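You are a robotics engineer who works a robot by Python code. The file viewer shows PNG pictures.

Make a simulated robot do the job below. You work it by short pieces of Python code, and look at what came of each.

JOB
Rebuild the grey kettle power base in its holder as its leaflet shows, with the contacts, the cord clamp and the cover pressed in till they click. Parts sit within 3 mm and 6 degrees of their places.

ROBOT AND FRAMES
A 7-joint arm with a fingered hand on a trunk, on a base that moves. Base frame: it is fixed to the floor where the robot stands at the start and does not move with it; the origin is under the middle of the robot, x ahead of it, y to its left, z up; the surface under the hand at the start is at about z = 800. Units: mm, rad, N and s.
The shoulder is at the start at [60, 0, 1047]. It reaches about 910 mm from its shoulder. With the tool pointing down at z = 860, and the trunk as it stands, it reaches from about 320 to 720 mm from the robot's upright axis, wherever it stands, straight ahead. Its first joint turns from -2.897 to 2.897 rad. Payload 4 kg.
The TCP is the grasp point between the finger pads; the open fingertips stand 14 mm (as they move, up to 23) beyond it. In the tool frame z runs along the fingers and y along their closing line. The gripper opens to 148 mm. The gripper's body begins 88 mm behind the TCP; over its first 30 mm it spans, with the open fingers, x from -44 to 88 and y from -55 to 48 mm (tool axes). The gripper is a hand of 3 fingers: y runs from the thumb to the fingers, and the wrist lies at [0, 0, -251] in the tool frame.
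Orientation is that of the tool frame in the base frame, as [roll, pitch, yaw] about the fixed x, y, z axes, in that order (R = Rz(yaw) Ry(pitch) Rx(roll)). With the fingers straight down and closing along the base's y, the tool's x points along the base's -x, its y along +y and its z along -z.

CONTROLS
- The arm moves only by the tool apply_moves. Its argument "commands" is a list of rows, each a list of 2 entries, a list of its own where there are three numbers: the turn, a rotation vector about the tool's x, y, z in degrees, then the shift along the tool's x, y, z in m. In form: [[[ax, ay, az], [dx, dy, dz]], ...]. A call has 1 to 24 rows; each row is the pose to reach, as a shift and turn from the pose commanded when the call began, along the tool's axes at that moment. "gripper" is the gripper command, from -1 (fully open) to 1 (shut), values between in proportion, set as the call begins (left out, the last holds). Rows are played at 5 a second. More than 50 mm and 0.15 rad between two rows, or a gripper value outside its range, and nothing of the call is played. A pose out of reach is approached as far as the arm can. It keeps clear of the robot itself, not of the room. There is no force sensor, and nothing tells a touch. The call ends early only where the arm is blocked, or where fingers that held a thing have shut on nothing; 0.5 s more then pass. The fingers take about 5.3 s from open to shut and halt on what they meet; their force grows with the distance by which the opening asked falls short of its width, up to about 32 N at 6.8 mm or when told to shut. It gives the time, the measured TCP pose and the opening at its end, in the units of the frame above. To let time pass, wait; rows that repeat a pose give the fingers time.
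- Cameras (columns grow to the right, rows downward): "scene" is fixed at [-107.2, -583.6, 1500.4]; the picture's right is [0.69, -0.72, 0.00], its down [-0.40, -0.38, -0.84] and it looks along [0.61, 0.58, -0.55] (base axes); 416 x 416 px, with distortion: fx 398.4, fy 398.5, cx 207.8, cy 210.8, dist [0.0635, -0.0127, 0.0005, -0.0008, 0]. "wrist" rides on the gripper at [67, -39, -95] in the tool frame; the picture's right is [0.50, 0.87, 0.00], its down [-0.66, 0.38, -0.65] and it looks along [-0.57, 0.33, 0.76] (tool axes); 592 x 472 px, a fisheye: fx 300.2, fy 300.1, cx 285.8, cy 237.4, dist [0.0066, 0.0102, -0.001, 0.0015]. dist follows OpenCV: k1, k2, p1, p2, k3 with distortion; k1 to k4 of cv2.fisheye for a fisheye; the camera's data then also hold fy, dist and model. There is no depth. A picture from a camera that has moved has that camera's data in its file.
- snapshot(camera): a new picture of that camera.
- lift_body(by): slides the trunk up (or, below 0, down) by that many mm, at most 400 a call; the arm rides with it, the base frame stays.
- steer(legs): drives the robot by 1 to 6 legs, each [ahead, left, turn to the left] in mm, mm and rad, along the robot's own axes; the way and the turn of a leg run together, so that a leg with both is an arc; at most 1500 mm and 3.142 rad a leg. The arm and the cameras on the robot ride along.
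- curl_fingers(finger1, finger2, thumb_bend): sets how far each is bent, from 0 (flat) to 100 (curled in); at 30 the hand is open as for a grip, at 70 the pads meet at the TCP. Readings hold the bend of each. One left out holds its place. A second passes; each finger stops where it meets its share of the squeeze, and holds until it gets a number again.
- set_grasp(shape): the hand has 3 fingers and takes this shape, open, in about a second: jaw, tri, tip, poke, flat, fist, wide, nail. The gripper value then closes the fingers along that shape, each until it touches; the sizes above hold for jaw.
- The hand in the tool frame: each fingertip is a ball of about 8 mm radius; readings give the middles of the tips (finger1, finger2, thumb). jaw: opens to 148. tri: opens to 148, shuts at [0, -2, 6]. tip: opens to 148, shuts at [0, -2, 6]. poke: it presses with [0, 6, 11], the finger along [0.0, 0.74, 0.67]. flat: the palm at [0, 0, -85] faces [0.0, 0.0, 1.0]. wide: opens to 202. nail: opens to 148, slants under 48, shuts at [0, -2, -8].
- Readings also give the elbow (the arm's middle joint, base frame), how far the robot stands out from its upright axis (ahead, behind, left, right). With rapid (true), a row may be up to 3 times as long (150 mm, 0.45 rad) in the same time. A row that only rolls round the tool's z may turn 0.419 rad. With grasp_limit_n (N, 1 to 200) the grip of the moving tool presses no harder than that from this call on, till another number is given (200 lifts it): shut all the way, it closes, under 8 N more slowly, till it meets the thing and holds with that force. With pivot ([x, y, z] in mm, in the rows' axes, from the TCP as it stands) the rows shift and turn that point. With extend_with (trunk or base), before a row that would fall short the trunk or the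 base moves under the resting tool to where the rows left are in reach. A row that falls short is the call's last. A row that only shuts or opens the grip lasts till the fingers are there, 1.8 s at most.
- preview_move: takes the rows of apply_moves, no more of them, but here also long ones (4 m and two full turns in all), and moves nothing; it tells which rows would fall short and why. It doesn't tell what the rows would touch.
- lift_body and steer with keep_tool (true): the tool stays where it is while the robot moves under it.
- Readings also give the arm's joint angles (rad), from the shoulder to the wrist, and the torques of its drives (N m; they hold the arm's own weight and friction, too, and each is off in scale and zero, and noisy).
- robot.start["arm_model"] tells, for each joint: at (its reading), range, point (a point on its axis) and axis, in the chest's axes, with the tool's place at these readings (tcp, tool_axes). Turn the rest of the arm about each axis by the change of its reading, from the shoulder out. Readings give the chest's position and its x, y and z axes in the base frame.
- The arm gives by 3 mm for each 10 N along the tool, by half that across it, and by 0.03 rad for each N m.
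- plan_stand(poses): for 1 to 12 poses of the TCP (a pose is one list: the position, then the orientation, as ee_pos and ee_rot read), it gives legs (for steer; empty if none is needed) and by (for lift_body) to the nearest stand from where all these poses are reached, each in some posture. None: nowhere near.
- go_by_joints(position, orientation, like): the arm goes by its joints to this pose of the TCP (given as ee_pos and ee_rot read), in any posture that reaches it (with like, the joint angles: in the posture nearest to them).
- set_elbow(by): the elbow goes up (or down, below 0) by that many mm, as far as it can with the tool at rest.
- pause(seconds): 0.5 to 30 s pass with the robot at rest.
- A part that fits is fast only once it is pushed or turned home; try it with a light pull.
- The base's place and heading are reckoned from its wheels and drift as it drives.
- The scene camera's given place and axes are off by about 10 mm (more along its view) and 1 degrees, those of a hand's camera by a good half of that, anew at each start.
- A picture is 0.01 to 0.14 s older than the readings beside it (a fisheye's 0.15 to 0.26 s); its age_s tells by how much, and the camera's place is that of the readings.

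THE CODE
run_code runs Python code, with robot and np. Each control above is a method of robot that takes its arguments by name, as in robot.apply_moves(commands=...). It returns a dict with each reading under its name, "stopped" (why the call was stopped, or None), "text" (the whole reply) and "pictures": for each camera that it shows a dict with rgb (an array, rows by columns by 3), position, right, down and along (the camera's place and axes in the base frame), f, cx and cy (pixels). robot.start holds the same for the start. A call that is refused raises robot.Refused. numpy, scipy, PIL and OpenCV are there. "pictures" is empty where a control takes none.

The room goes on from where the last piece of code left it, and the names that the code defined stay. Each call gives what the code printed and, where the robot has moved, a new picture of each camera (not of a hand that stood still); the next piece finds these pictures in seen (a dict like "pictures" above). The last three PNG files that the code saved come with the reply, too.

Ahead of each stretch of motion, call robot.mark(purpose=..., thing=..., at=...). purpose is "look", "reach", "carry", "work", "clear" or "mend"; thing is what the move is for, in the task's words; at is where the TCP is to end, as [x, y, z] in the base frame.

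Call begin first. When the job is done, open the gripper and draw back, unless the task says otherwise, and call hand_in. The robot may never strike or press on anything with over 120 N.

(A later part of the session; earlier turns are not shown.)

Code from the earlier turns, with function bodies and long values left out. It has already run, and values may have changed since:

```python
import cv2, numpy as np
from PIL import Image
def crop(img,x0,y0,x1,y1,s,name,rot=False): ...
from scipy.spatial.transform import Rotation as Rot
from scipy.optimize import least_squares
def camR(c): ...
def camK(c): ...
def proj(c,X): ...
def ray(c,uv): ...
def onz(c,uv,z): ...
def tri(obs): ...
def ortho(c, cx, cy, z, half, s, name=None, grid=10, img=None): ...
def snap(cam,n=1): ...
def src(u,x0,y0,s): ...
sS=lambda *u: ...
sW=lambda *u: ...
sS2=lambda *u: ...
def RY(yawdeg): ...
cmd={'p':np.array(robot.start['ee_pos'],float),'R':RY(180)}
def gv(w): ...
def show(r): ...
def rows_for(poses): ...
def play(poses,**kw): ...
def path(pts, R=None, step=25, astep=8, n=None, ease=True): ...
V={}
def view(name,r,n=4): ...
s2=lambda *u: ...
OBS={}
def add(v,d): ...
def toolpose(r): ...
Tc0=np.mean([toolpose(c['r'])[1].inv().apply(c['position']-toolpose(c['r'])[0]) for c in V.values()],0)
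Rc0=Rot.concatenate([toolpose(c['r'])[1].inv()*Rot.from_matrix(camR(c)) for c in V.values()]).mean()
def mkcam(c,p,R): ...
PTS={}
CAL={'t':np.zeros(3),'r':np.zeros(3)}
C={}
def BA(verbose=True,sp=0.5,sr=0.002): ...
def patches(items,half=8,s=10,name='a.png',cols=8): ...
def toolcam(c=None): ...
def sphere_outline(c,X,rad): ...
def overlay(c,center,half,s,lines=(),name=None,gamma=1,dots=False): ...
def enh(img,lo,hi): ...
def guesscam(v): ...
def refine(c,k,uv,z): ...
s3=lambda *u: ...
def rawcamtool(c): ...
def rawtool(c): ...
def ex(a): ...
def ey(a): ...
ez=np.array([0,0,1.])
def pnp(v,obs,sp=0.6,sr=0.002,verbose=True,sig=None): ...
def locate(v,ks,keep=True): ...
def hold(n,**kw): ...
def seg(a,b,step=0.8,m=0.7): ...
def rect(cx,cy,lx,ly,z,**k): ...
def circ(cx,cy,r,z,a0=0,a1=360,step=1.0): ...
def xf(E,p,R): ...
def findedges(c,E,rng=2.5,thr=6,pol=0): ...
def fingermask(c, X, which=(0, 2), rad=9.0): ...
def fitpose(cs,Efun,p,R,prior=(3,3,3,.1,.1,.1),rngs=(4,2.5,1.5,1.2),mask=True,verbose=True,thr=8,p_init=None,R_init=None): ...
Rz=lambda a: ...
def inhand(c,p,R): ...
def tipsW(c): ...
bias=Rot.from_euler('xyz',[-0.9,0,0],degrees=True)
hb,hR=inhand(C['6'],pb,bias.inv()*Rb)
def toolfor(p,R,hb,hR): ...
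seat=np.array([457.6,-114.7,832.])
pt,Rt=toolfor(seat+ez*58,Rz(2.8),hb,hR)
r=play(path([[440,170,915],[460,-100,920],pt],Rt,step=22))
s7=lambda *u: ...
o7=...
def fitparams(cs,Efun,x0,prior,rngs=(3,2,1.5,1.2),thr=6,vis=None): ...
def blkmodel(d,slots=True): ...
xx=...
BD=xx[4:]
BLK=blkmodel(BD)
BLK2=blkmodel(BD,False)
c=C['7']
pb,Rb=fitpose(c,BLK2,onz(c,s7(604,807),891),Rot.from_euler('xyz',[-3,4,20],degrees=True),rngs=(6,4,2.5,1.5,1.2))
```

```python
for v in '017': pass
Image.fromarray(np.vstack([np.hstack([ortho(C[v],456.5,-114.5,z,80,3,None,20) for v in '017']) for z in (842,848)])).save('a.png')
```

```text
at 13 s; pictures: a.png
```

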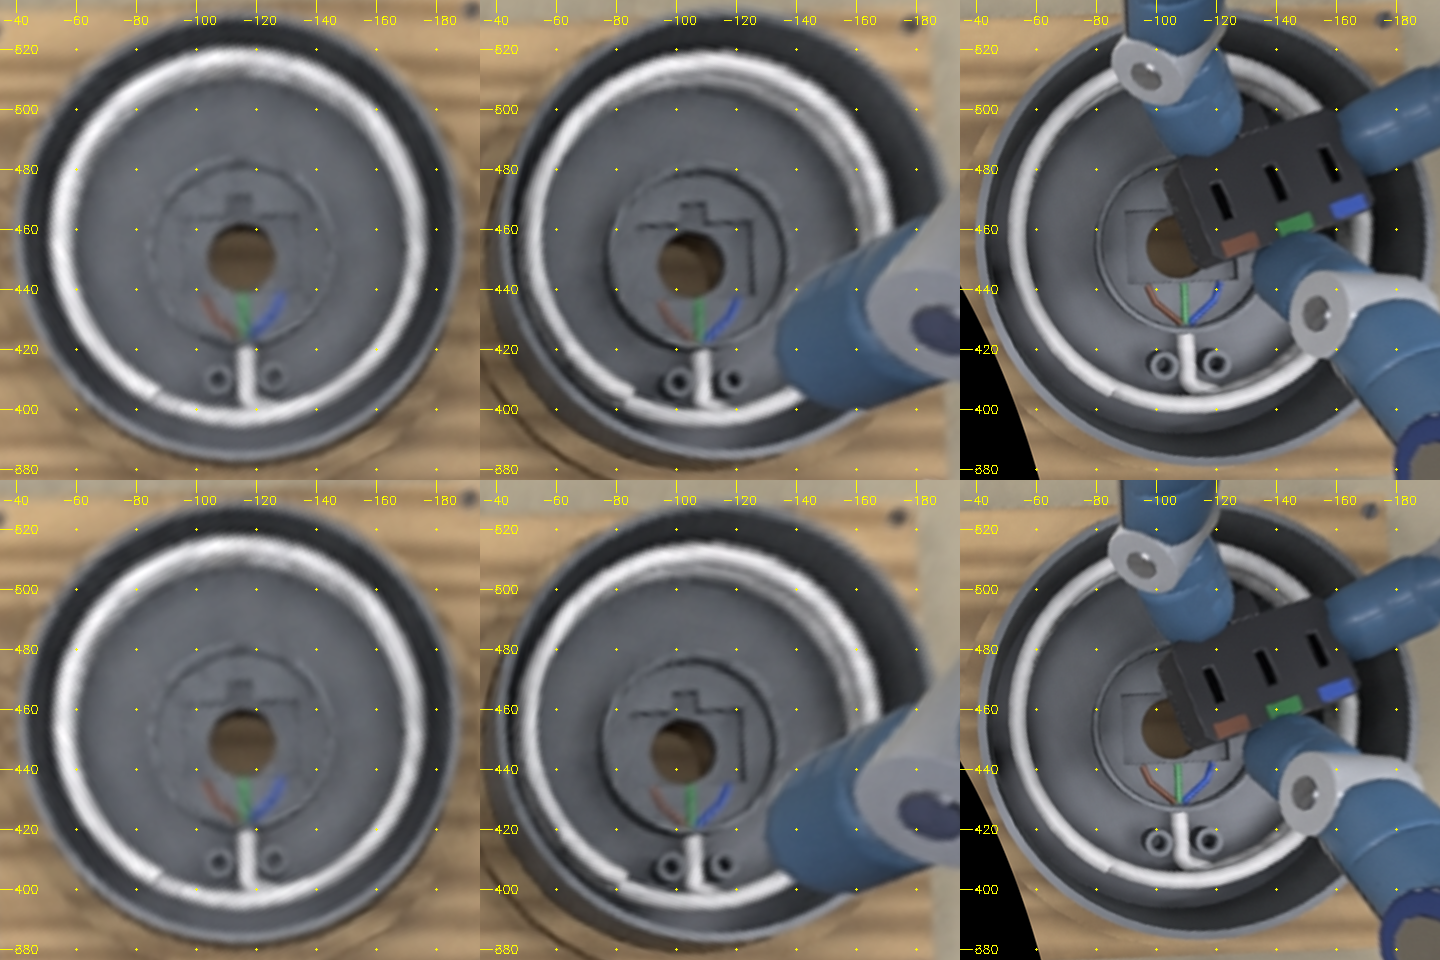

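```python
def fingermask(c,X,which=(0,2),rad=9.5):
    vis=np.ones(len(X),bool)
    d=X-c['position']; L=np.linalg.norm(d,axis=1); d=d/L[:,None]
    for j in which:
        t=np.array(c['r']['fingertips'][j]); a=np.radians([30,150,-90][j]); rd=np.array([np.cos(a),np.sin(a),0]); rr=t@rd
        kn=rd*(58+0.27*rr)+[0,0,-35-0.06*rr]; bs=rd*45+[0,0,-85]
        pts=[(t+(kn-t)*s,rad+(3.5 if s>0.25 else 0)) for s in np.linspace(0,1,11)]+[(kn+(bs-kn)*s,14) for s in np.linspace(0.1,1,8)]
        for q,ra in pts:
            T=c['tp']+c['tR'].apply(q); a=d@(T-c['position'])
            dist=np.linalg.norm(T-c['position']-a[:,None]*d,axis=1)
            vis&=~((dist<ra)&(a-ra<L))
    u=proj(c,X); vis&=(u[:,0]>5)&(u[:,0]<587)&(u[:,1]>5)&(u[:,1]<430)
    return vis
def boxmask(c,X,p,R,lo,hi,grow=3):
    q=np.array([[a,b,d] for a in(lo[0],hi[0]) for b in(lo[1],hi[1]) for d in(lo[2],hi[2])],float)
    h=cv2.convexHull(proj(c,R.apply(q)+p).astype(np.float32))
    return np.array([cv2.pointPolygonTest(h,(float(a),float(b)),True)<-grow for a,b in proj(c,X)])
C['7']['box']=[(pb,Rb,(-13,-20,-12),(13,20,0))]
def vis(c,X):
    ok=np.ones(len(X),bool)
    for b in c.get('box',[]): ok&=boxmask(c,X,*b)
    return ok
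cs=[C[v] for v in '017']
xr=fitparams(cs,lambda x:circ(x[0],x[1],x[2],x[3],step=2),[456.5,-114.5,72.3,843],[3,3,3,3],rngs=(1.5,1.2,1,1),vis=vis)
xo=fitparams([C['0'],C['7']],lambda x:circ(x[0],x[1],x[2],x[3],-110,110,step=2),[xr[0],xr[1],74.7,xr[3]],[.1,.1,3,.1],rngs=(1.5,1.2,1,1),vis=vis)
xh=fitparams(cs,lambda x:circ(x[0],x[1],x[2],x[3]),[456.5,-114.5,11.8,820.5],[3,3,3,3],vis=vis)
xb=[fitparams(cs,lambda x:np.vstack([circ(x[0],x[1],x[2],x[3],-30,150,0.6),circ(x[0],x[1],x[4],x[3],step=0.6)]),[PTS[k][0],PTS[k][1]-.5,5.1,827.3,2.9],[2,2,2,2,1],rngs=(1.5,1,1),vis=vis) for k in('boss_l','boss_r')]
xg=fitparams([C['7']],lambda x:np.vstack([circ(xh[0],xh[1],x[0],x[1],40,110),circ(xh[0],xh[1],x[2],x[1],160,250),circ(xh[0],xh[1],x[2],x[1],0,30)]),[31.8,825.5,30],[2,2,2],rngs=(1.5,1,1),vis=vis)
c=C['7']
overlay(c,[450,-114,825],130,4,[(circ(*xr)[:,:3],(255,0,0)),(circ(*xh)[:,:3],(255,0,0)),(circ(xh[0],xh[1],xg[0],xg[1],step=2)[:,:3],(255,255,0)),(circ(xh[0],xh[1],xg[2],xg[1],step=2)[:,:3],(255,255,0))],'a.png',dots=True);
```

```text
Traceback (most recent call last):
  File "code17", line 25, in <module>
    xr=fitparams(cs,lambda x:circ(x[0],x[1],x[2],x[3],step=2),[456.5,-114.5,72.3,843],[3,3,3,3],rngs=(1.5,1.2,1,1),vis=vis)
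  File "code15", line 14, in fitparams
    o=least_squares(f,x);x=o.x
  File "code15", line 12, in f
    e=np.concatenate([((proj(c,W[ok,:3])-q)*n).sum(1) for c,ok,q,n in data if ok.any()])/0.35
                               ~^^^^^^^
IndexError: boolean index did not match indexed array along axis 0; size of axis is 228 but size of corresponding boolean axis is 227
at 13 s; pictures: none, as the robot has not moved
```

```python
def circ(cx,cy,r,z,a0=0,a1=360,da=4):
    t=np.radians(np.arange(a0,a1,da))
    return np.c_[cx+r*np.cos(t),cy+r*np.sin(t),z+0*t,-np.sin(t),np.cos(t),0*t]
xr=fitparams(cs,lambda x:circ(x[0],x[1],x[2],x[3],da=2),[456.5,-114.5,72.3,843],[3,3,3,3],rngs=(1.5,1.2,1,1),vis=vis)
xo=fitparams([C['0'],C['7']],lambda x:circ(x[0],x[1],x[2],x[3],-110,110,2),[xr[0],xr[1],74.7,xr[3]],[.1,.1,3,.1],rngs=(1.5,1.2,1,1),vis=vis)
xh=fitparams(cs,lambda x:circ(x[0],x[1],x[2],x[3]),[456.5,-114.5,11.8,820.5],[3,3,3,3],vis=vis)
xb=[fitparams(cs,lambda x:np.vstack([circ(x[0],x[1],x[2],x[3],-30,150,8),circ(x[0],x[1],x[4],x[3],da=12)]),[PTS[k][0],PTS[k][1]-.5,5.1,827.3,2.9],[2,2,2,2,1],rngs=(1.5,1,1),vis=vis) for k in('boss_l','boss_r')]
xg=fitparams([C['7']],lambda x:np.vstack([circ(xh[0],xh[1],x[0],x[1],40,110),circ(xh[0],xh[1],x[2],x[1],160,250),circ(xh[0],xh[1],x[2],x[1],0,30)]),[31.8,825.5,30],[2,2,2],rngs=(1.5,1,1),vis=vis)
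c=C['7']
overlay(c,[450,-114,825],130,4,[(circ(*xr)[:,:3],(255,0,0)),(circ(*xh)[:,:3],(255,0,0)),(circ(xh[0],xh[1],xg[0],xg[1])[:,:3],(255,255,0)),(circ(xh[0],xh[1],xg[2],xg[1])[:,:3],(255,255,0))],'a.png',dots=True);
```

```text
params [ 457.67 -116.62   73.98  841.15] rms 0.24 425
params [ 457.69 -116.52   73.87  841.3 ] rms 0.23 179
params [ 456.63 -114.32   12.08  820.61] rms 0.16 230
params [ 412.39 -106.79    5.08  828.77    2.55] rms 0.2 153
params [ 413.27 -125.71    4.91  828.55    2.53] rms 0.21 146
params [ 31.32 822.66  30.44] rms 0.29 44
at 13 s; pictures: a.png
```

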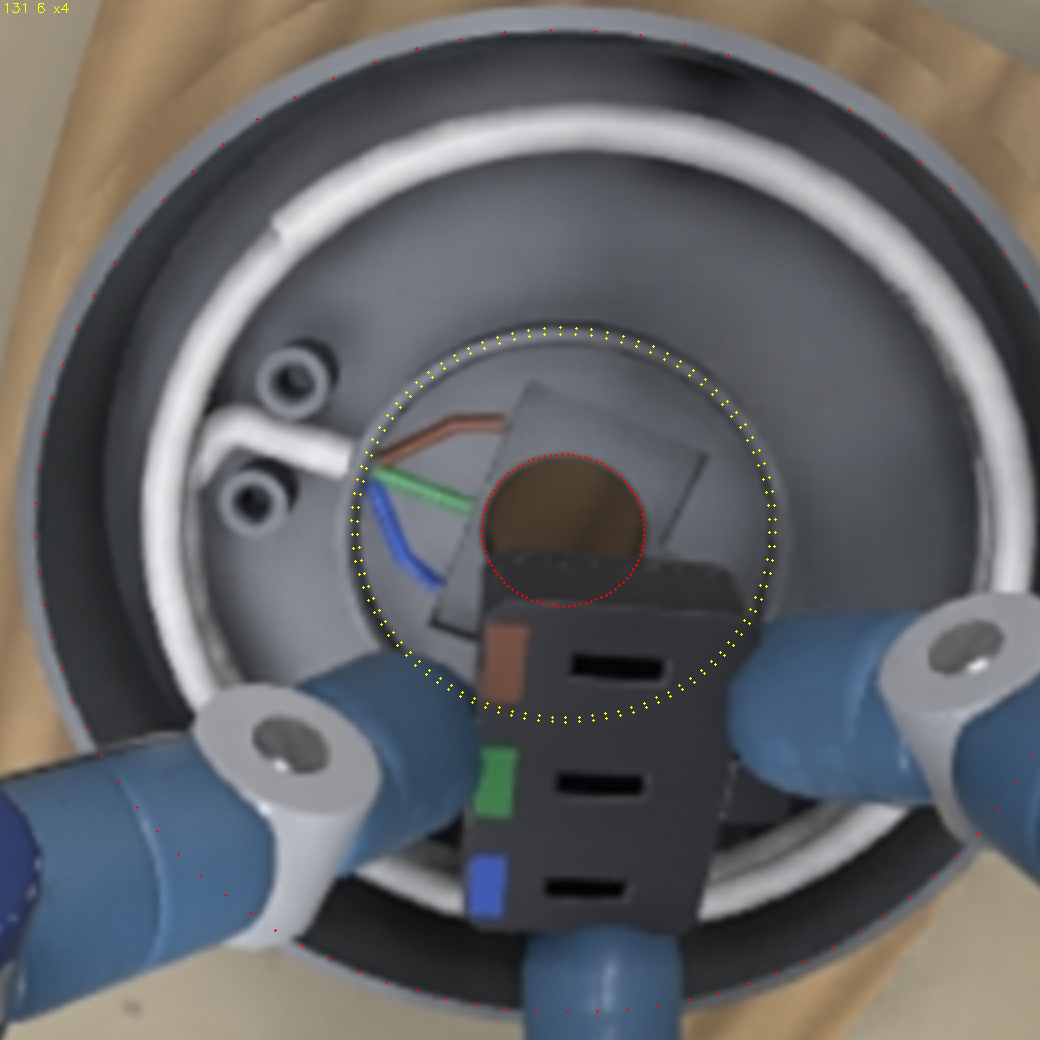

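```python
def wp(E,pol=0): return np.c_[E[:,:6],np.full(len(E),pol)]
def xf(E,p,R): return np.c_[R.apply(E[:,:3])+p,R.apply(E[:,3:6]),E[:,6:]]
def findedges(c,E,rng=2.5,thr=6):
    pol=E[:,6] if E.shape[1]>6 else np.zeros(len(E))
    u=proj(c,E[:,:3]); t=proj(c,E[:,:3]+0.1*E[:,3:6])-u; t/=np.linalg.norm(t,axis=1,keepdims=True); n=np.c_[-t[:,1],t[:,0]]
    s=np.arange(-rng-0.5,rng+0.51,0.125)
    img=c['rgb'].astype(np.float32); pr=0
    for o in(-0.7,0,0.7):
        q=(u[:,None]+s[None,:,None]*n[:,None]+o*t[:,None]).astype(np.float32)
        pr=pr+cv2.remap(img,q[...,0],q[...,1],cv2.INTER_CUBIC)/3
    dd=pr[:,8:]-pr[:,:-8]; g=np.linalg.norm(dd,axis=2); ss=s[4:-4]
    g=g*(dd.sum(2)*pol[:,None]>=0)
    i=(g*np.exp(-0.25*(ss/rng)**2)).argmax(1); m=g[np.arange(len(g)),i]
    w=np.clip(g-0.6*m[:,None],0,None)*(abs(ss[None]-ss[i][:,None])<1.2); off=(w*ss).sum(1)/(w.sum(1)+1e-9)
    ok=(m>thr)&(i>0)&(i<len(ss)-1)
    return u+off[:,None]*n,n,ok
xr=fitparams([C['7'],C['0']],lambda x:wp(circ(x[0],x[1],x[2],x[3],da=2),1),[456.6,-114.3,72.3,843],[3,3,3,3],rngs=(2,1.5,1.5),thr=20,vis=vis)
xr=fitparams(cs,lambda x:wp(circ(x[0],x[1],x[2],x[3],da=2),1),xr,[3,3,3,3],rngs=(1,1,1),thr=20,vis=vis)
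xg=fitparams(cs,lambda x:np.vstack([wp(circ(x[3],x[4],x[0],x[1],80,150),-1),wp(circ(x[3],x[4],x[2],x[1],200,380),1)]),[32,826,30,xh[0],xh[1]],[2,2,2,.2,.2],rngs=(2,1.5,1.5),vis=vis)
overlay(c,[450,-114,825],130,4,[(circ(*xr)[:,:3],(255,0,0)),(circ(*xh)[:,:3],(255,0,0)),(circ(xh[0],xh[1],xg[0],xg[1])[:,:3],(255,255,0)),(circ(xh[0],xh[1],xg[2],xg[1])[:,:3],(255,255,0))],'a.png',dots=True)
hb,hR=inhand(C['7'],pb,Rb)
seat=np.array([456.6,-114.3,832.3])
pt,Rt=toolfor(seat+ez*27,Rz(2.6),hb,hR); print(pt,Rt.as_euler('xyz',degrees=True))
```

```text
params [ 456.84 -114.26   70.97  847.21] rms 0.15 307
params [ 456.8  -114.3    71.    847.09] rms 0.15 454
params [  32.03  828.52   30.72  456.58 -114.12] rms 0.27 152
[ 456.57777185 -120.5497131   863.45969773] [174.44800263  -1.8594601   70.20417697]
at 13 s; pictures: a.png
```

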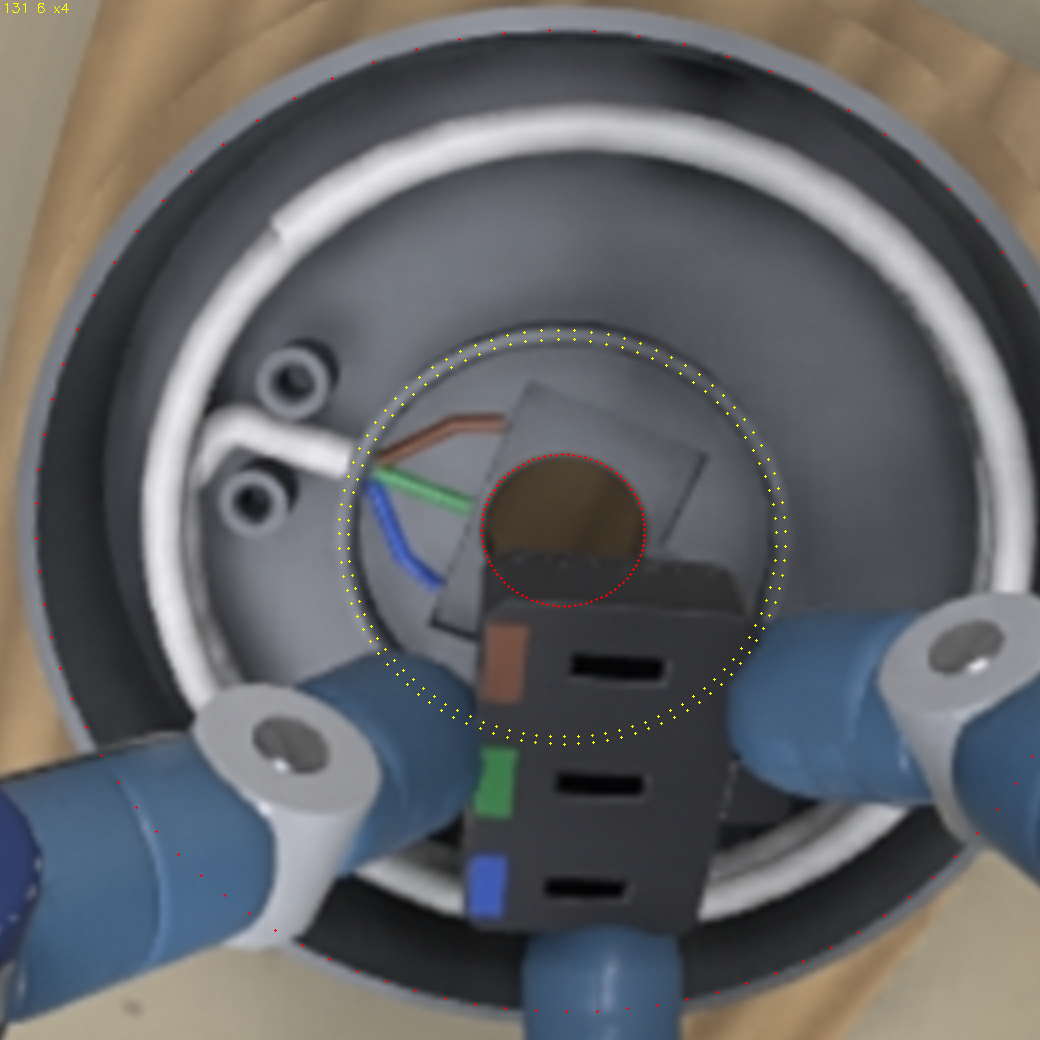

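```python
B0=np.array([456.7,-114.3,0]); BY=2.65
BASE=np.vstack([wp(circ(*xr,da=2),1)]+[wp(circ(x[0],x[1],2.55,x[3],da=15),1) for x in xb])
def locbase(v,boxes=(),extra=None,rngs=(5,3,1.5,1),verbose=True):
    p0,R0=rawtool(V[v]); E=BASE if extra is None else np.vstack([BASE,extra])
    def cam(x):
        p=p0+x[:3];R=Rot.from_rotvec(x[3:]/1000)*R0
        c=mkcam(V[v],p+R.apply(Tc0+CAL['t']),R*Rc0*Rot.from_rotvec(CAL['r']/1000)); c['tp']=p;c['tR']=R;c['box']=list(boxes); return c
    x=np.zeros(6)
    for rng in rngs:
        c=cam(x); q,n,ok=findedges(c,E,rng,15); ok&=fingermask(c,E[:,:3],(0,1,2))&vis(c,E[:,:3])
        if rng>3: ok[180:]=False
        def f(x):
            e=((proj(cam(x),E[ok,:3])-q[ok])*n[ok]).sum(1)/0.5
            return np.r_[e/(1+(e/rng)**2)**.4,x[:3]/0.7,x[3:]/1.5]
        o=least_squares(f,x);x=o.x
    C[v]=c=cam(x)
    if verbose: print('view',v,'tool',c['tp'].round(2),c['tR'].as_euler('xyz',degrees=True).round(2),'tp-cmd',(c['tp']-V[v]['cmd']['p']).round(2),'d',x.round(1),'n',ok.sum(),'rms',(0.5*np.sqrt(np.mean(o.fun[:-6]**2))).round(2))
    return c
seat=B0+ez*832.3
pt,Rt=toolfor(seat+ez*24,Rz(BY),hb,hR)
r=play(path([pt+ez*15,pt-[0.7,0,0]],Rt,step=7,astep=3.5))
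view('8',r)
bb=((-13,-20,-12),(20,20,0))
c=locbase('8',[(seat+ez*24,Rz(BY))+bb])
pb,Rb=fitpose(c,BLK,c['tp']+c['tR'].apply(hb),c['tR']*hR,rngs=(6,4,2.5,1.5,1.2))
print(inhand(c,pb,Rb)[0],'stub end',pb+Rb.apply([0,0,-28]))
overlay(c,pb,90,6,[(xf(BLK,pb,Rb)[:,:3],(255,255,0)),(BASE[:,:3],(255,0,0))],'a.png',dots=True,gamma=0.7)
S=snap('scene',4); crop(S['rgb'],190,225,280,305,12,'b.png')
```

```text
t 15.0 pos [454.2, -120.5, 859.7] cmd [ 456.  -120.5  860.5] rot [174.41  -2.12  70.13] w 31.9 bend [62.0, 64.0, 62.0] stopped None
   tips [[21.0, 11.0, 5.2], [-18.1, 9.8, 5.1], [-0.5, -21.2, 4.9]] tq [-0.79, -12.29, 0.1, -4.36, 0.08, -0.07, -0.02]
view 8 tool [ 455.57 -120.19  860.68] [174.51  -1.98  70.15] tp-cmd [-0.41  0.36  0.22] d [ 1.2  0.1  1.  -1.6  2.2  0.1] n 144 rms 0.17
fit [ 455.38 -114.19  857.18] [ 1.19 -1.42  0.31] sd [0.03 0.08 0.13] [0.13 0.24 0.09] n 260 rms 0.22
[ 5.45701428 -2.56337177  3.46572649] stub end [ 456.07475062 -113.60550501  829.19193766]
at 15 s; pictures: scene, wrist, a.png, b.png
```

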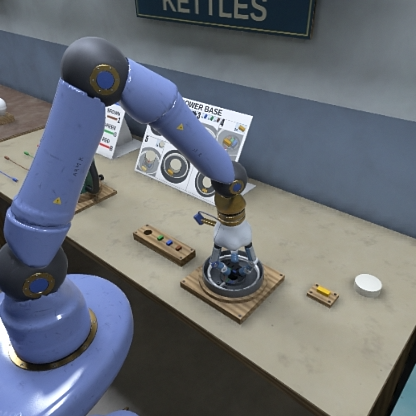

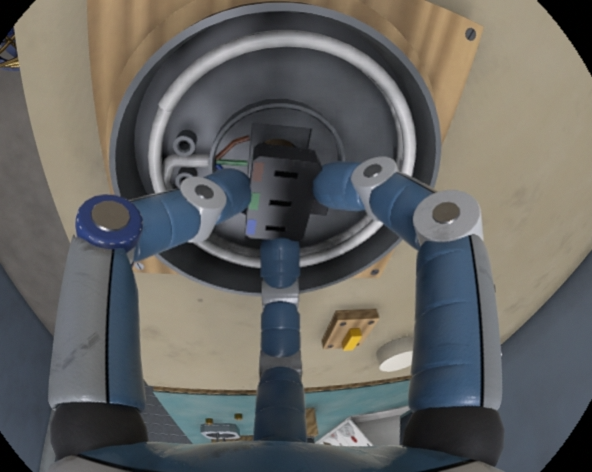

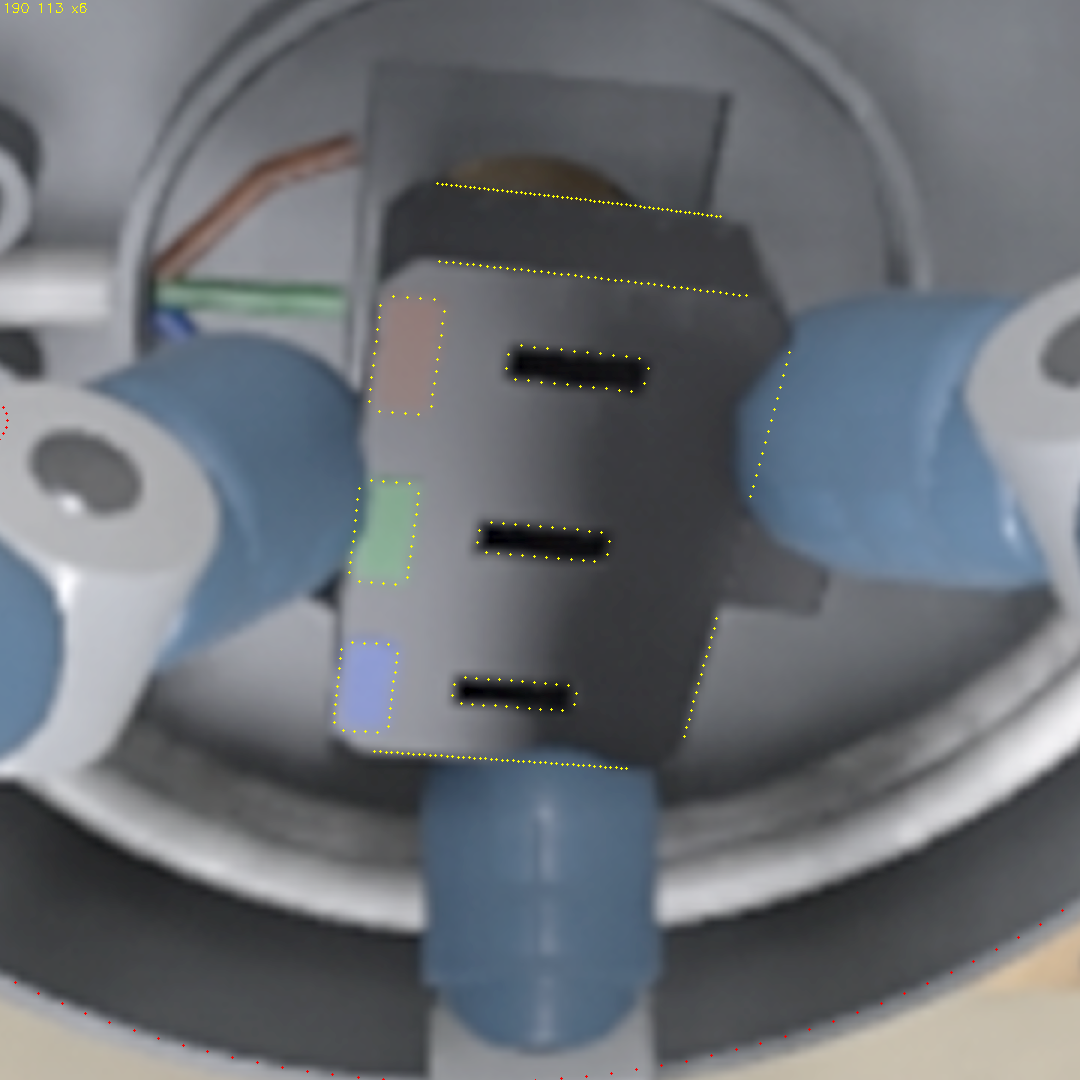

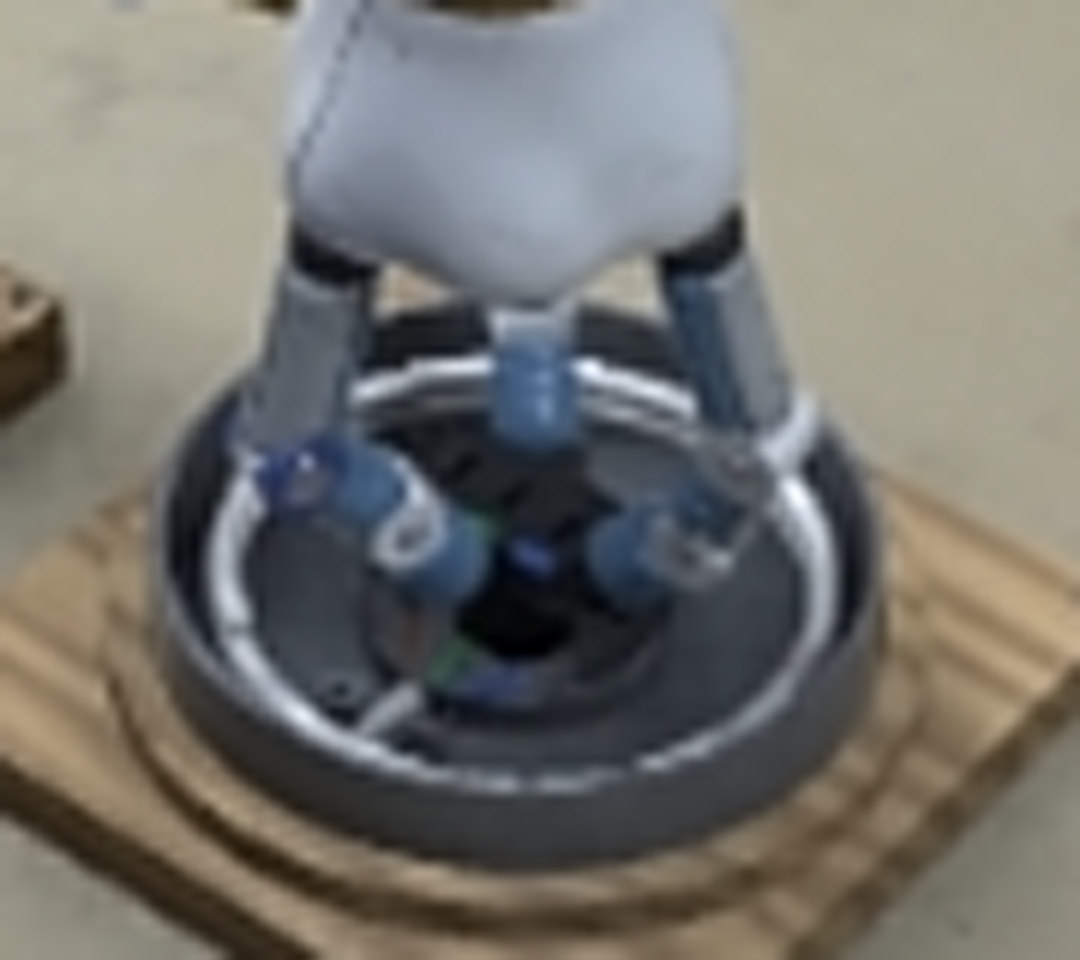

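```python
def correct(c,p,R,pg,Rg,tiltgain=1.0):
    # commanded pose that takes the held part from (p,R) to (pg,Rg)
    w=(Rg*R.inv()).as_rotvec(); w[:2]*=tiltgain; dR=Rot.from_rotvec(w)
    newtp=np.asarray(pg)+dR.apply(c['tp']-p)
    return cmd['p']+newtp-c['tp'],dR*cmd['R']
hb,hR=inhand(c,pb,Rb)
pt,Rt=correct(c,pb,Rb,seat+ez*7,Rz(BY),0.7)
r=play(path([pt+ez*14,pt+ez*12,pt],Rt,n=6))
view('9',r)
c=locbase('9',[(seat+ez*7,Rz(BY))+bb])
pb,Rb=fitpose(c,BLK,c['tp']+c['tR'].apply(hb),c['tR']*hR,rngs=(6,4,2.5,1.5,1.2))
print(inhand(c,pb,Rb)[0],'bottom',pb+Rb.apply([0,0,-12]))
overlay(c,pb,90,6,[(xf(BLK,pb,Rb)[:,:3],(255,255,0)),(BASE[:,:3],(255,0,0)),(xf(rect(0,0,27.2,41.2,822.6),B0,Rz(BY))[:,:3],(0,255,0))],'a.png',dots=True,gamma=0.7);
```

```text
t 16.6 pos [458.8, -119.7, 847.5] cmd [ 457.6 -120.6  842.7] rot [174.92  -0.8   72.48] w 33.9 bend [63.0, 64.0, 62.0] stopped None
   tips [[20.0, 11.8, 2.4], [-16.3, 10.0, 3.8], [-0.1, -20.5, 3.8]] tq [-0.75, -6.29, 0.3, -1.44, -0.05, 0.12, -0.03]
view 9 tool [ 457.87 -120.49  847.64] [174.86  -0.82  72.65] tp-cmd [0.26 0.1  4.98] d [-1.  -0.6  0.  -0.5 -0.7  1.8] n 146 rms 0.15
fit [ 457.42 -116.44  844.22] [ 3.05 -2.5  -0.54] sd [0.05 0.13 0.2 ] [0.16 0.42 0.14] n 166 rms 0.27
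[ 3.68636602 -1.94347174  3.31595385] bottom [ 457.94640341 -115.80174425  832.24882199]
at 17 s; pictures: scene, wrist, a.png
```

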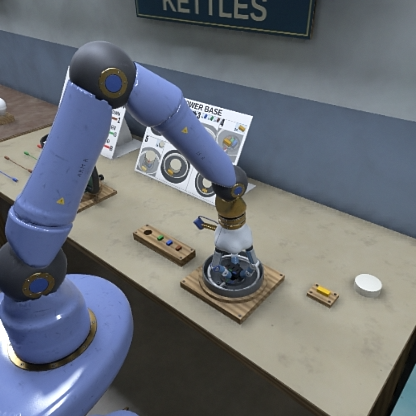

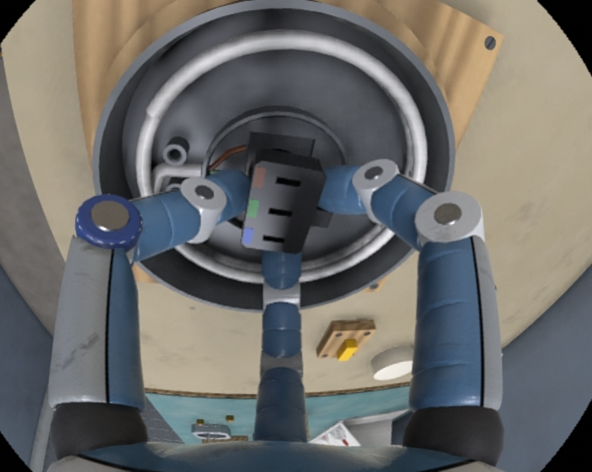

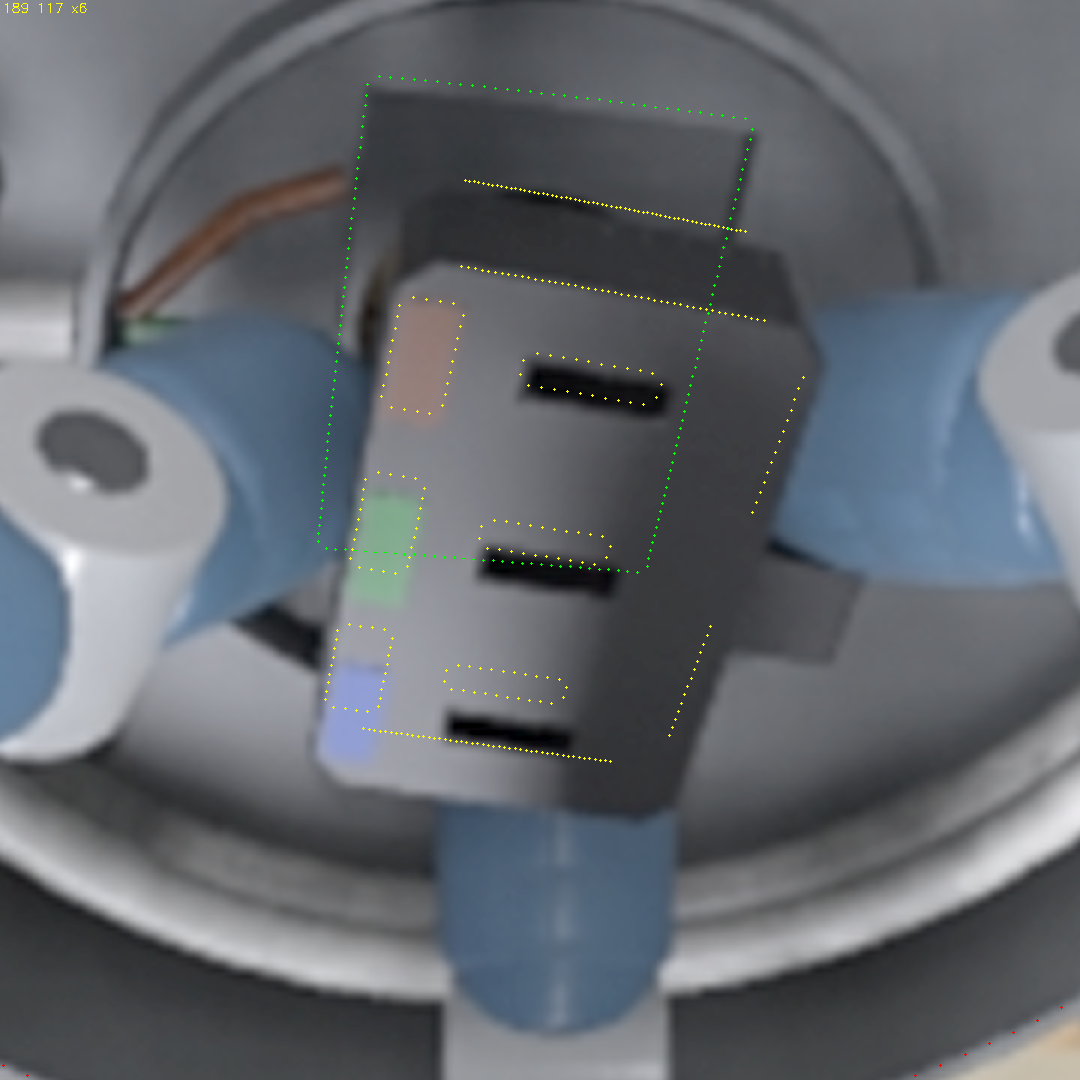

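```python
def ptfit(c,M,U,p,R,prior=(10,10,10,.2,.2,.2)):
    M=np.array(M,float);U=np.array(U,float)
    f=lambda x:np.r_[(proj(c,(Rot.from_rotvec(x[3:])*R).apply(M)+p+x[:3])-U).ravel()/0.4,x/np.array(prior)]
    o=least_squares(f,np.zeros(6));x=o.x
    P,Q=p+x[:3],Rot.from_rotvec(x[3:])*R
    print('ptfit',P.round(2),Q.as_euler('xyz',degrees=True).round(1),(o.fun[:-6]*.4).round(1)); return P,Q
s9=lambda *u: src(u,189,117,6)
MB=[(0,13.43,0),(0,0,0),(0,-13.43,0),(-10.56,13.43,.5),(-10.56,0,.5),(-10.56,-13.43,.5)]
p0,R0=ptfit(c,MB,[s9(595,390),s9(548,573),s9(508,735),s9(425,362),s9(385,549),s9(352,713)],pb,Rb)
pb,Rb=fitpose(c,BLK,p0,R0,rngs=(3,2.5,1.5,1.2),mask=False)
print(inhand(c,pb,Rb)[0],'bottom',pb+Rb.apply([0,0,-12]),pb+Rb.apply([0,0,-28]))
overlay(c,pb,90,6,[(xf(BLK,pb,Rb)[:,:3],(255,255,0)),(circ(*xh)[:,:3],(255,0,0)),(xf(rect(0,0,27.2,41.2,822.6),B0,Rz(BY))[:,:3],(0,255,0))],'a.png',dots=True,gamma=0.7)
Image.fromarray(np.hstack([ortho(C[v],456.7,-114.3,820.6,30,8,None,10,enh(V[v]['rgb'],0,140)) for v in '789'])).save('b.png')
S=snap('scene',4); crop(enh(S['rgb'],0,160),205,240,265,295,16,'c.png')
```

```text
ptfit [ 457.19 -115.69  848.53] [-4.8 -4.8 -0.8] [ 0.2  0.1  0.  -0.  -0.3 -0.1 -0.2 -0.   0.1 -0.1  0.2  0.1]
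fit [ 456.67 -114.02  850.73] [-2.38 -3.23 -0.37] sd [0.02 0.05 0.08] [0.1  0.21 0.09] n 313 rms 0.18
[ 5.8661604  -2.7930446  -3.26823168] bottom [ 457.34186465 -114.51715107  838.76180242] [ 458.23756124 -115.18636075  822.8009163 ]
at 17 s; pictures: a.png, b.png, c.png
```

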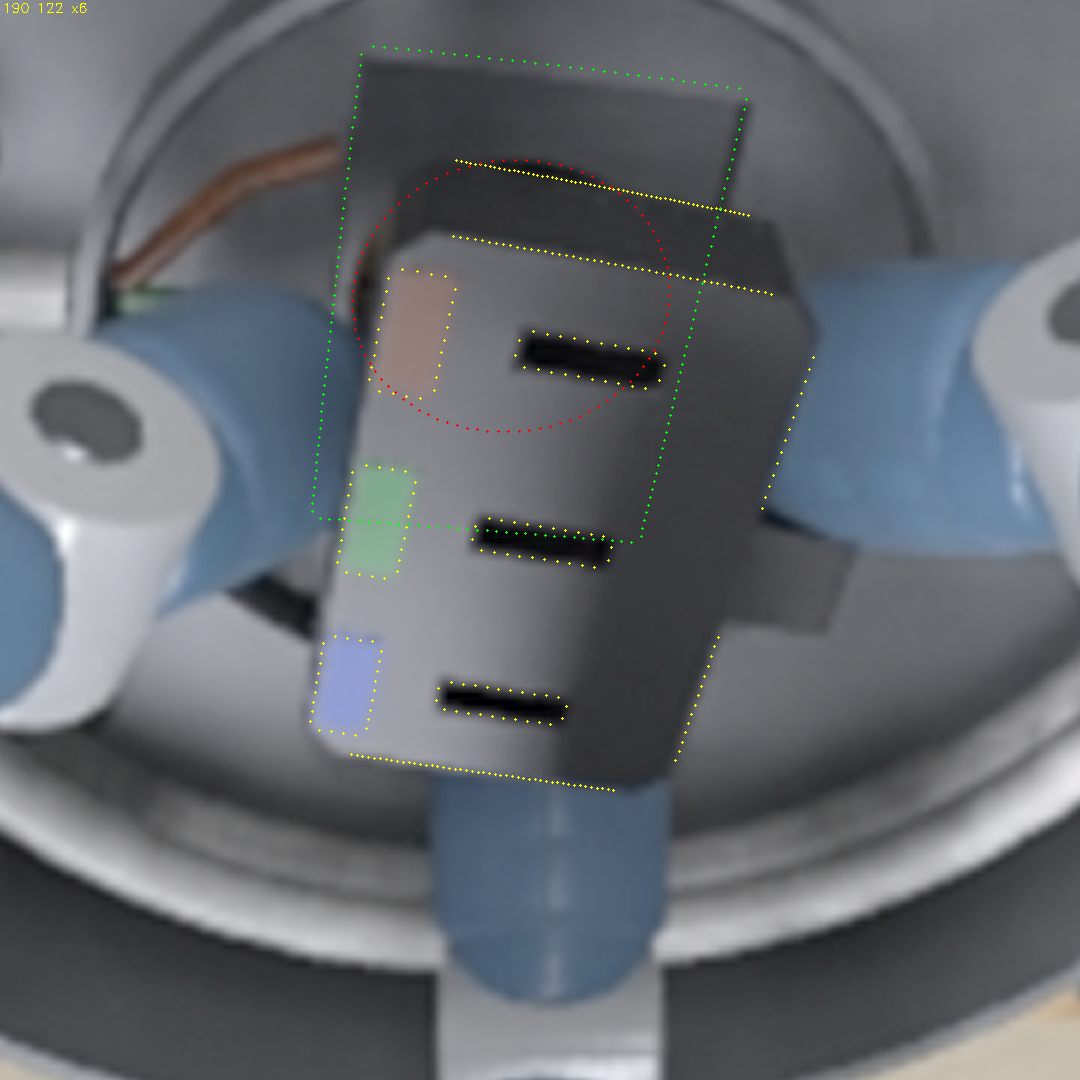

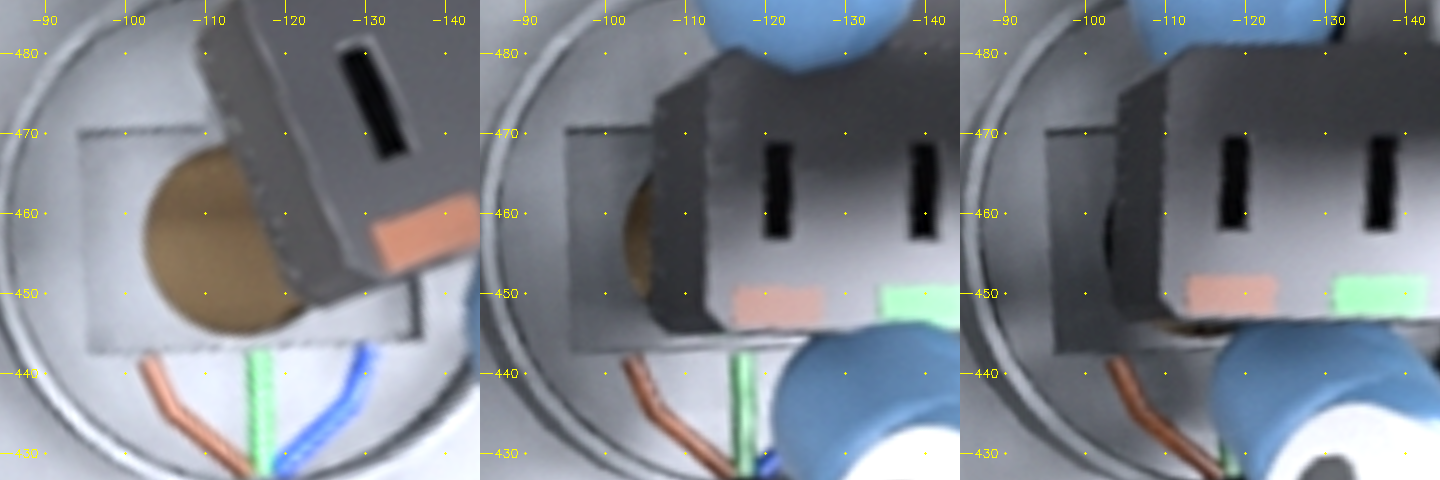

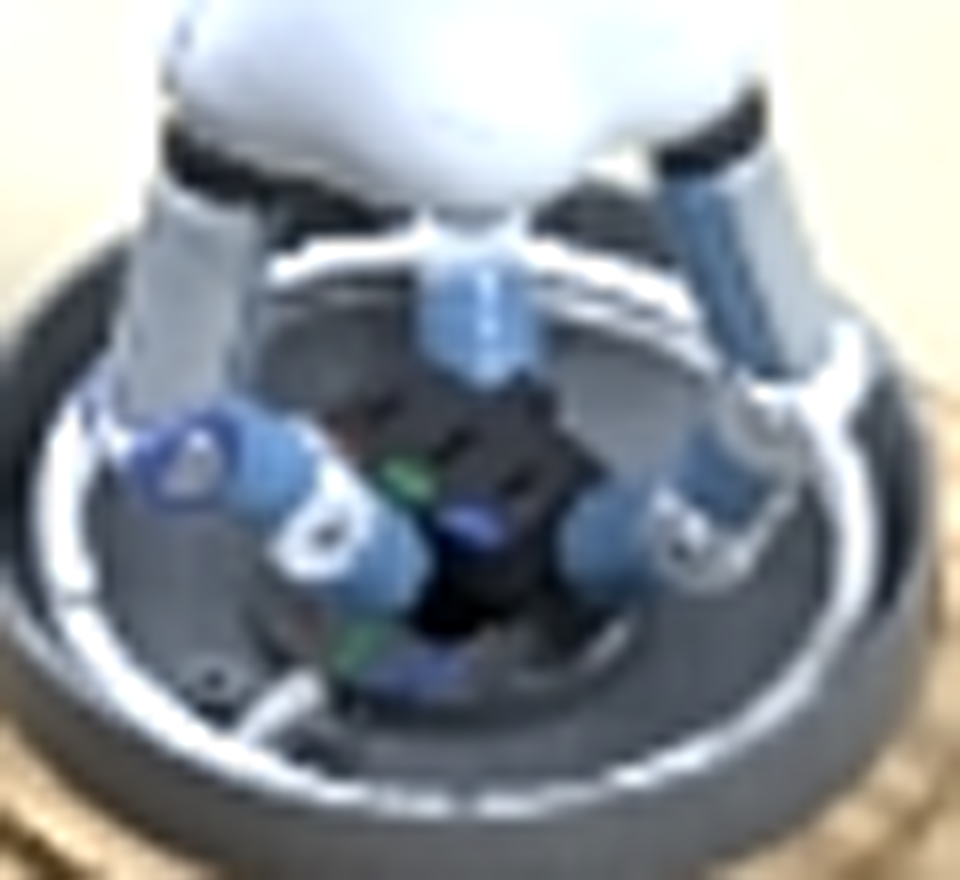

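```python
robot.mark(purpose='mend',thing='coupler block',at=[457,-120.5,849])
hb,hR=inhand(c,pb,Rb)
pt,Rt=toolfor(seat+ez*20+[-0.3,0,0],Rz(BY),hb,hR); print(pt,Rt.as_euler('xyz',degrees=True))
r=play([(cmd['p']+ez*5,cmd['R']),(pt,Rt)])
def blockview(v,r,show=True):
    global c,pb,Rb,hb,hR
    view(v,r); g=guesscam(v)
    c=locbase(v,[(g['tp']+g['tR'].apply(hb),g['tR']*hR)+bb])
    pb,Rb=fitpose(c,BLK,c['tp']+c['tR'].apply(hb),c['tR']*hR,rngs=(6,6,4,2.5,1.5,1.2),mask=False)
    hb,hR=inhand(c,pb,Rb)
    print(hb.round(2),'bottom',(pb+Rb.apply([0,0,-12])).round(2),'stub',(pb+Rb.apply([0,0,-30])).round(2))
    if show: overlay(c,pb,80,6,[(xf(BLK,pb,Rb)[:,:3],(255,255,0)),(circ(*xh)[:,:3],(255,0,0))],'a.png',dots=True,gamma=0.6)
blockview('10',r)
```

```text
[ 457.75606914 -120.57443824  848.88140738] [178.64125681  -2.14690036  75.64090239]
t 17.4 pos [457.3, -120.4, 848.8] cmd [ 457.8 -120.6  848.9] rot [178.71  -1.95  75.69] w 33.7 bend [62.0, 64.0, 62.0] stopped None
   tips [[20.8, 12.2, 3.6], [-16.3, 10.0, 3.8], [-0.1, -20.5, 3.8]] tq [-0.69, -12.19, 0.05, -4.53, 0.0, -0.01, -0.01]
view 10 tool [ 458.1  -120.89  848.54] [178.58  -2.04  75.77] tp-cmd [ 0.35 -0.32 -0.34] d [ 0.6 -0.8 -0.3  0.5 -2.2  1.6] n 152 rms 0.15
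fit [ 457.17 -114.64  850.57] [-0.25  0.04  3.29] sd [0.02 0.05 0.09] [0.1  0.22 0.08] n 313 rms 0.19
[ 5.9  -2.4  -1.87] bottom [ 457.16 -114.69  838.57] stub [ 457.15 -114.77  820.57]
at 17 s; pictures: scene, wrist, a.png
```

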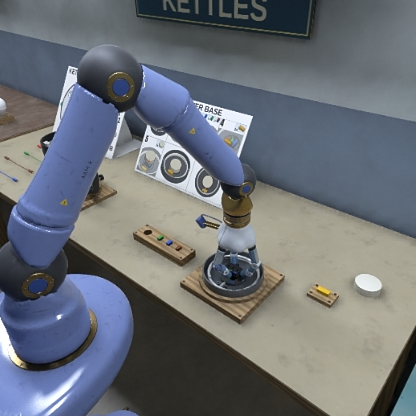

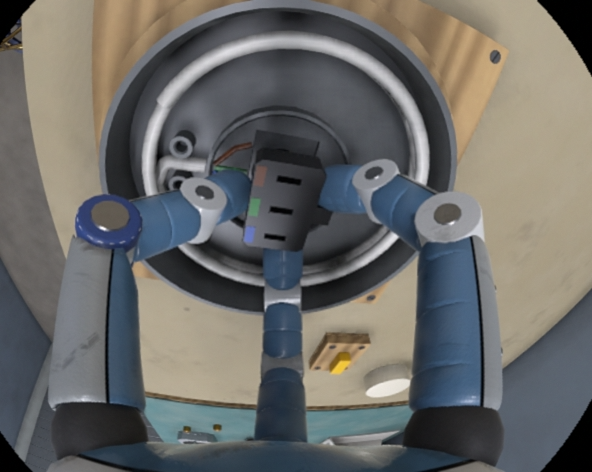

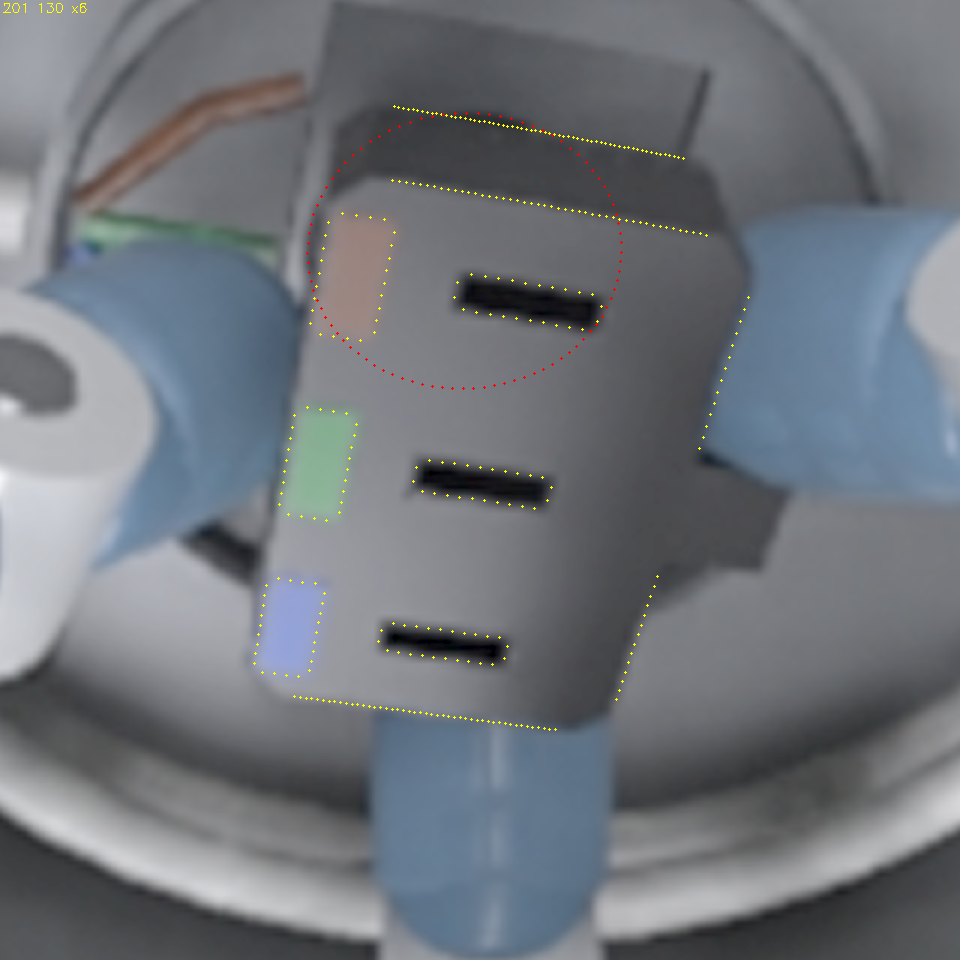

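```python
robot.mark(purpose='carry',thing='coupler block',at=[457.3,-120.3,840])
pt,Rt=correct(c,pb,Rb,[456.55,-114.25,846.5],Rz(BY),0.5)
r=play([(pt+ez*4.3,Rt),(pt+ez*2.5,Rt),(pt,Rt)])
blockview('11',r)
print([ (t-B0).round(1) for t in tipsW(c)])
```

```text
t 18.3 pos [456.9, -120.9, 843.8] cmd [ 457.1 -120.2  844.8] rot [178.82  -2.06  74.94] w 32.6 bend [62.0, 63.0, 62.0] stopped None
   tips [[20.0, 11.9, 3.4], [-17.9, 11.2, 4.7], [-0.4, -21.6, 5.7]] tq [-0.4, -13.26, 0.4, -4.18, 0.03, 0.02, -0.06]
view 11 tool [ 457.45 -120.22  846.11] [178.71  -2.05  75.11] tp-cmd [ 0.38 -0.02  1.31] d [ 0.6  0.4  2.  -0.4 -1.   2.1] n 150 rms 0.18
fit [ 456.09 -114.45  847.48] [ 0.92 -0.43  2.63] sd [0.02 0.06 0.09] [0.1  0.21 0.08] n 303 rms 0.19
[ 5.27 -2.78 -1.24] bottom [ 456.17 -114.25  835.48] stub [ 456.29 -113.96  817.48]
[array([ 17.5,  10.4, 843.7]), array([  7.1, -26. , 841. ]), array([-2.000e+01, -6.000e-01,  8.399e+02])]
at 18 s; pictures: scene, wrist, a.png
```

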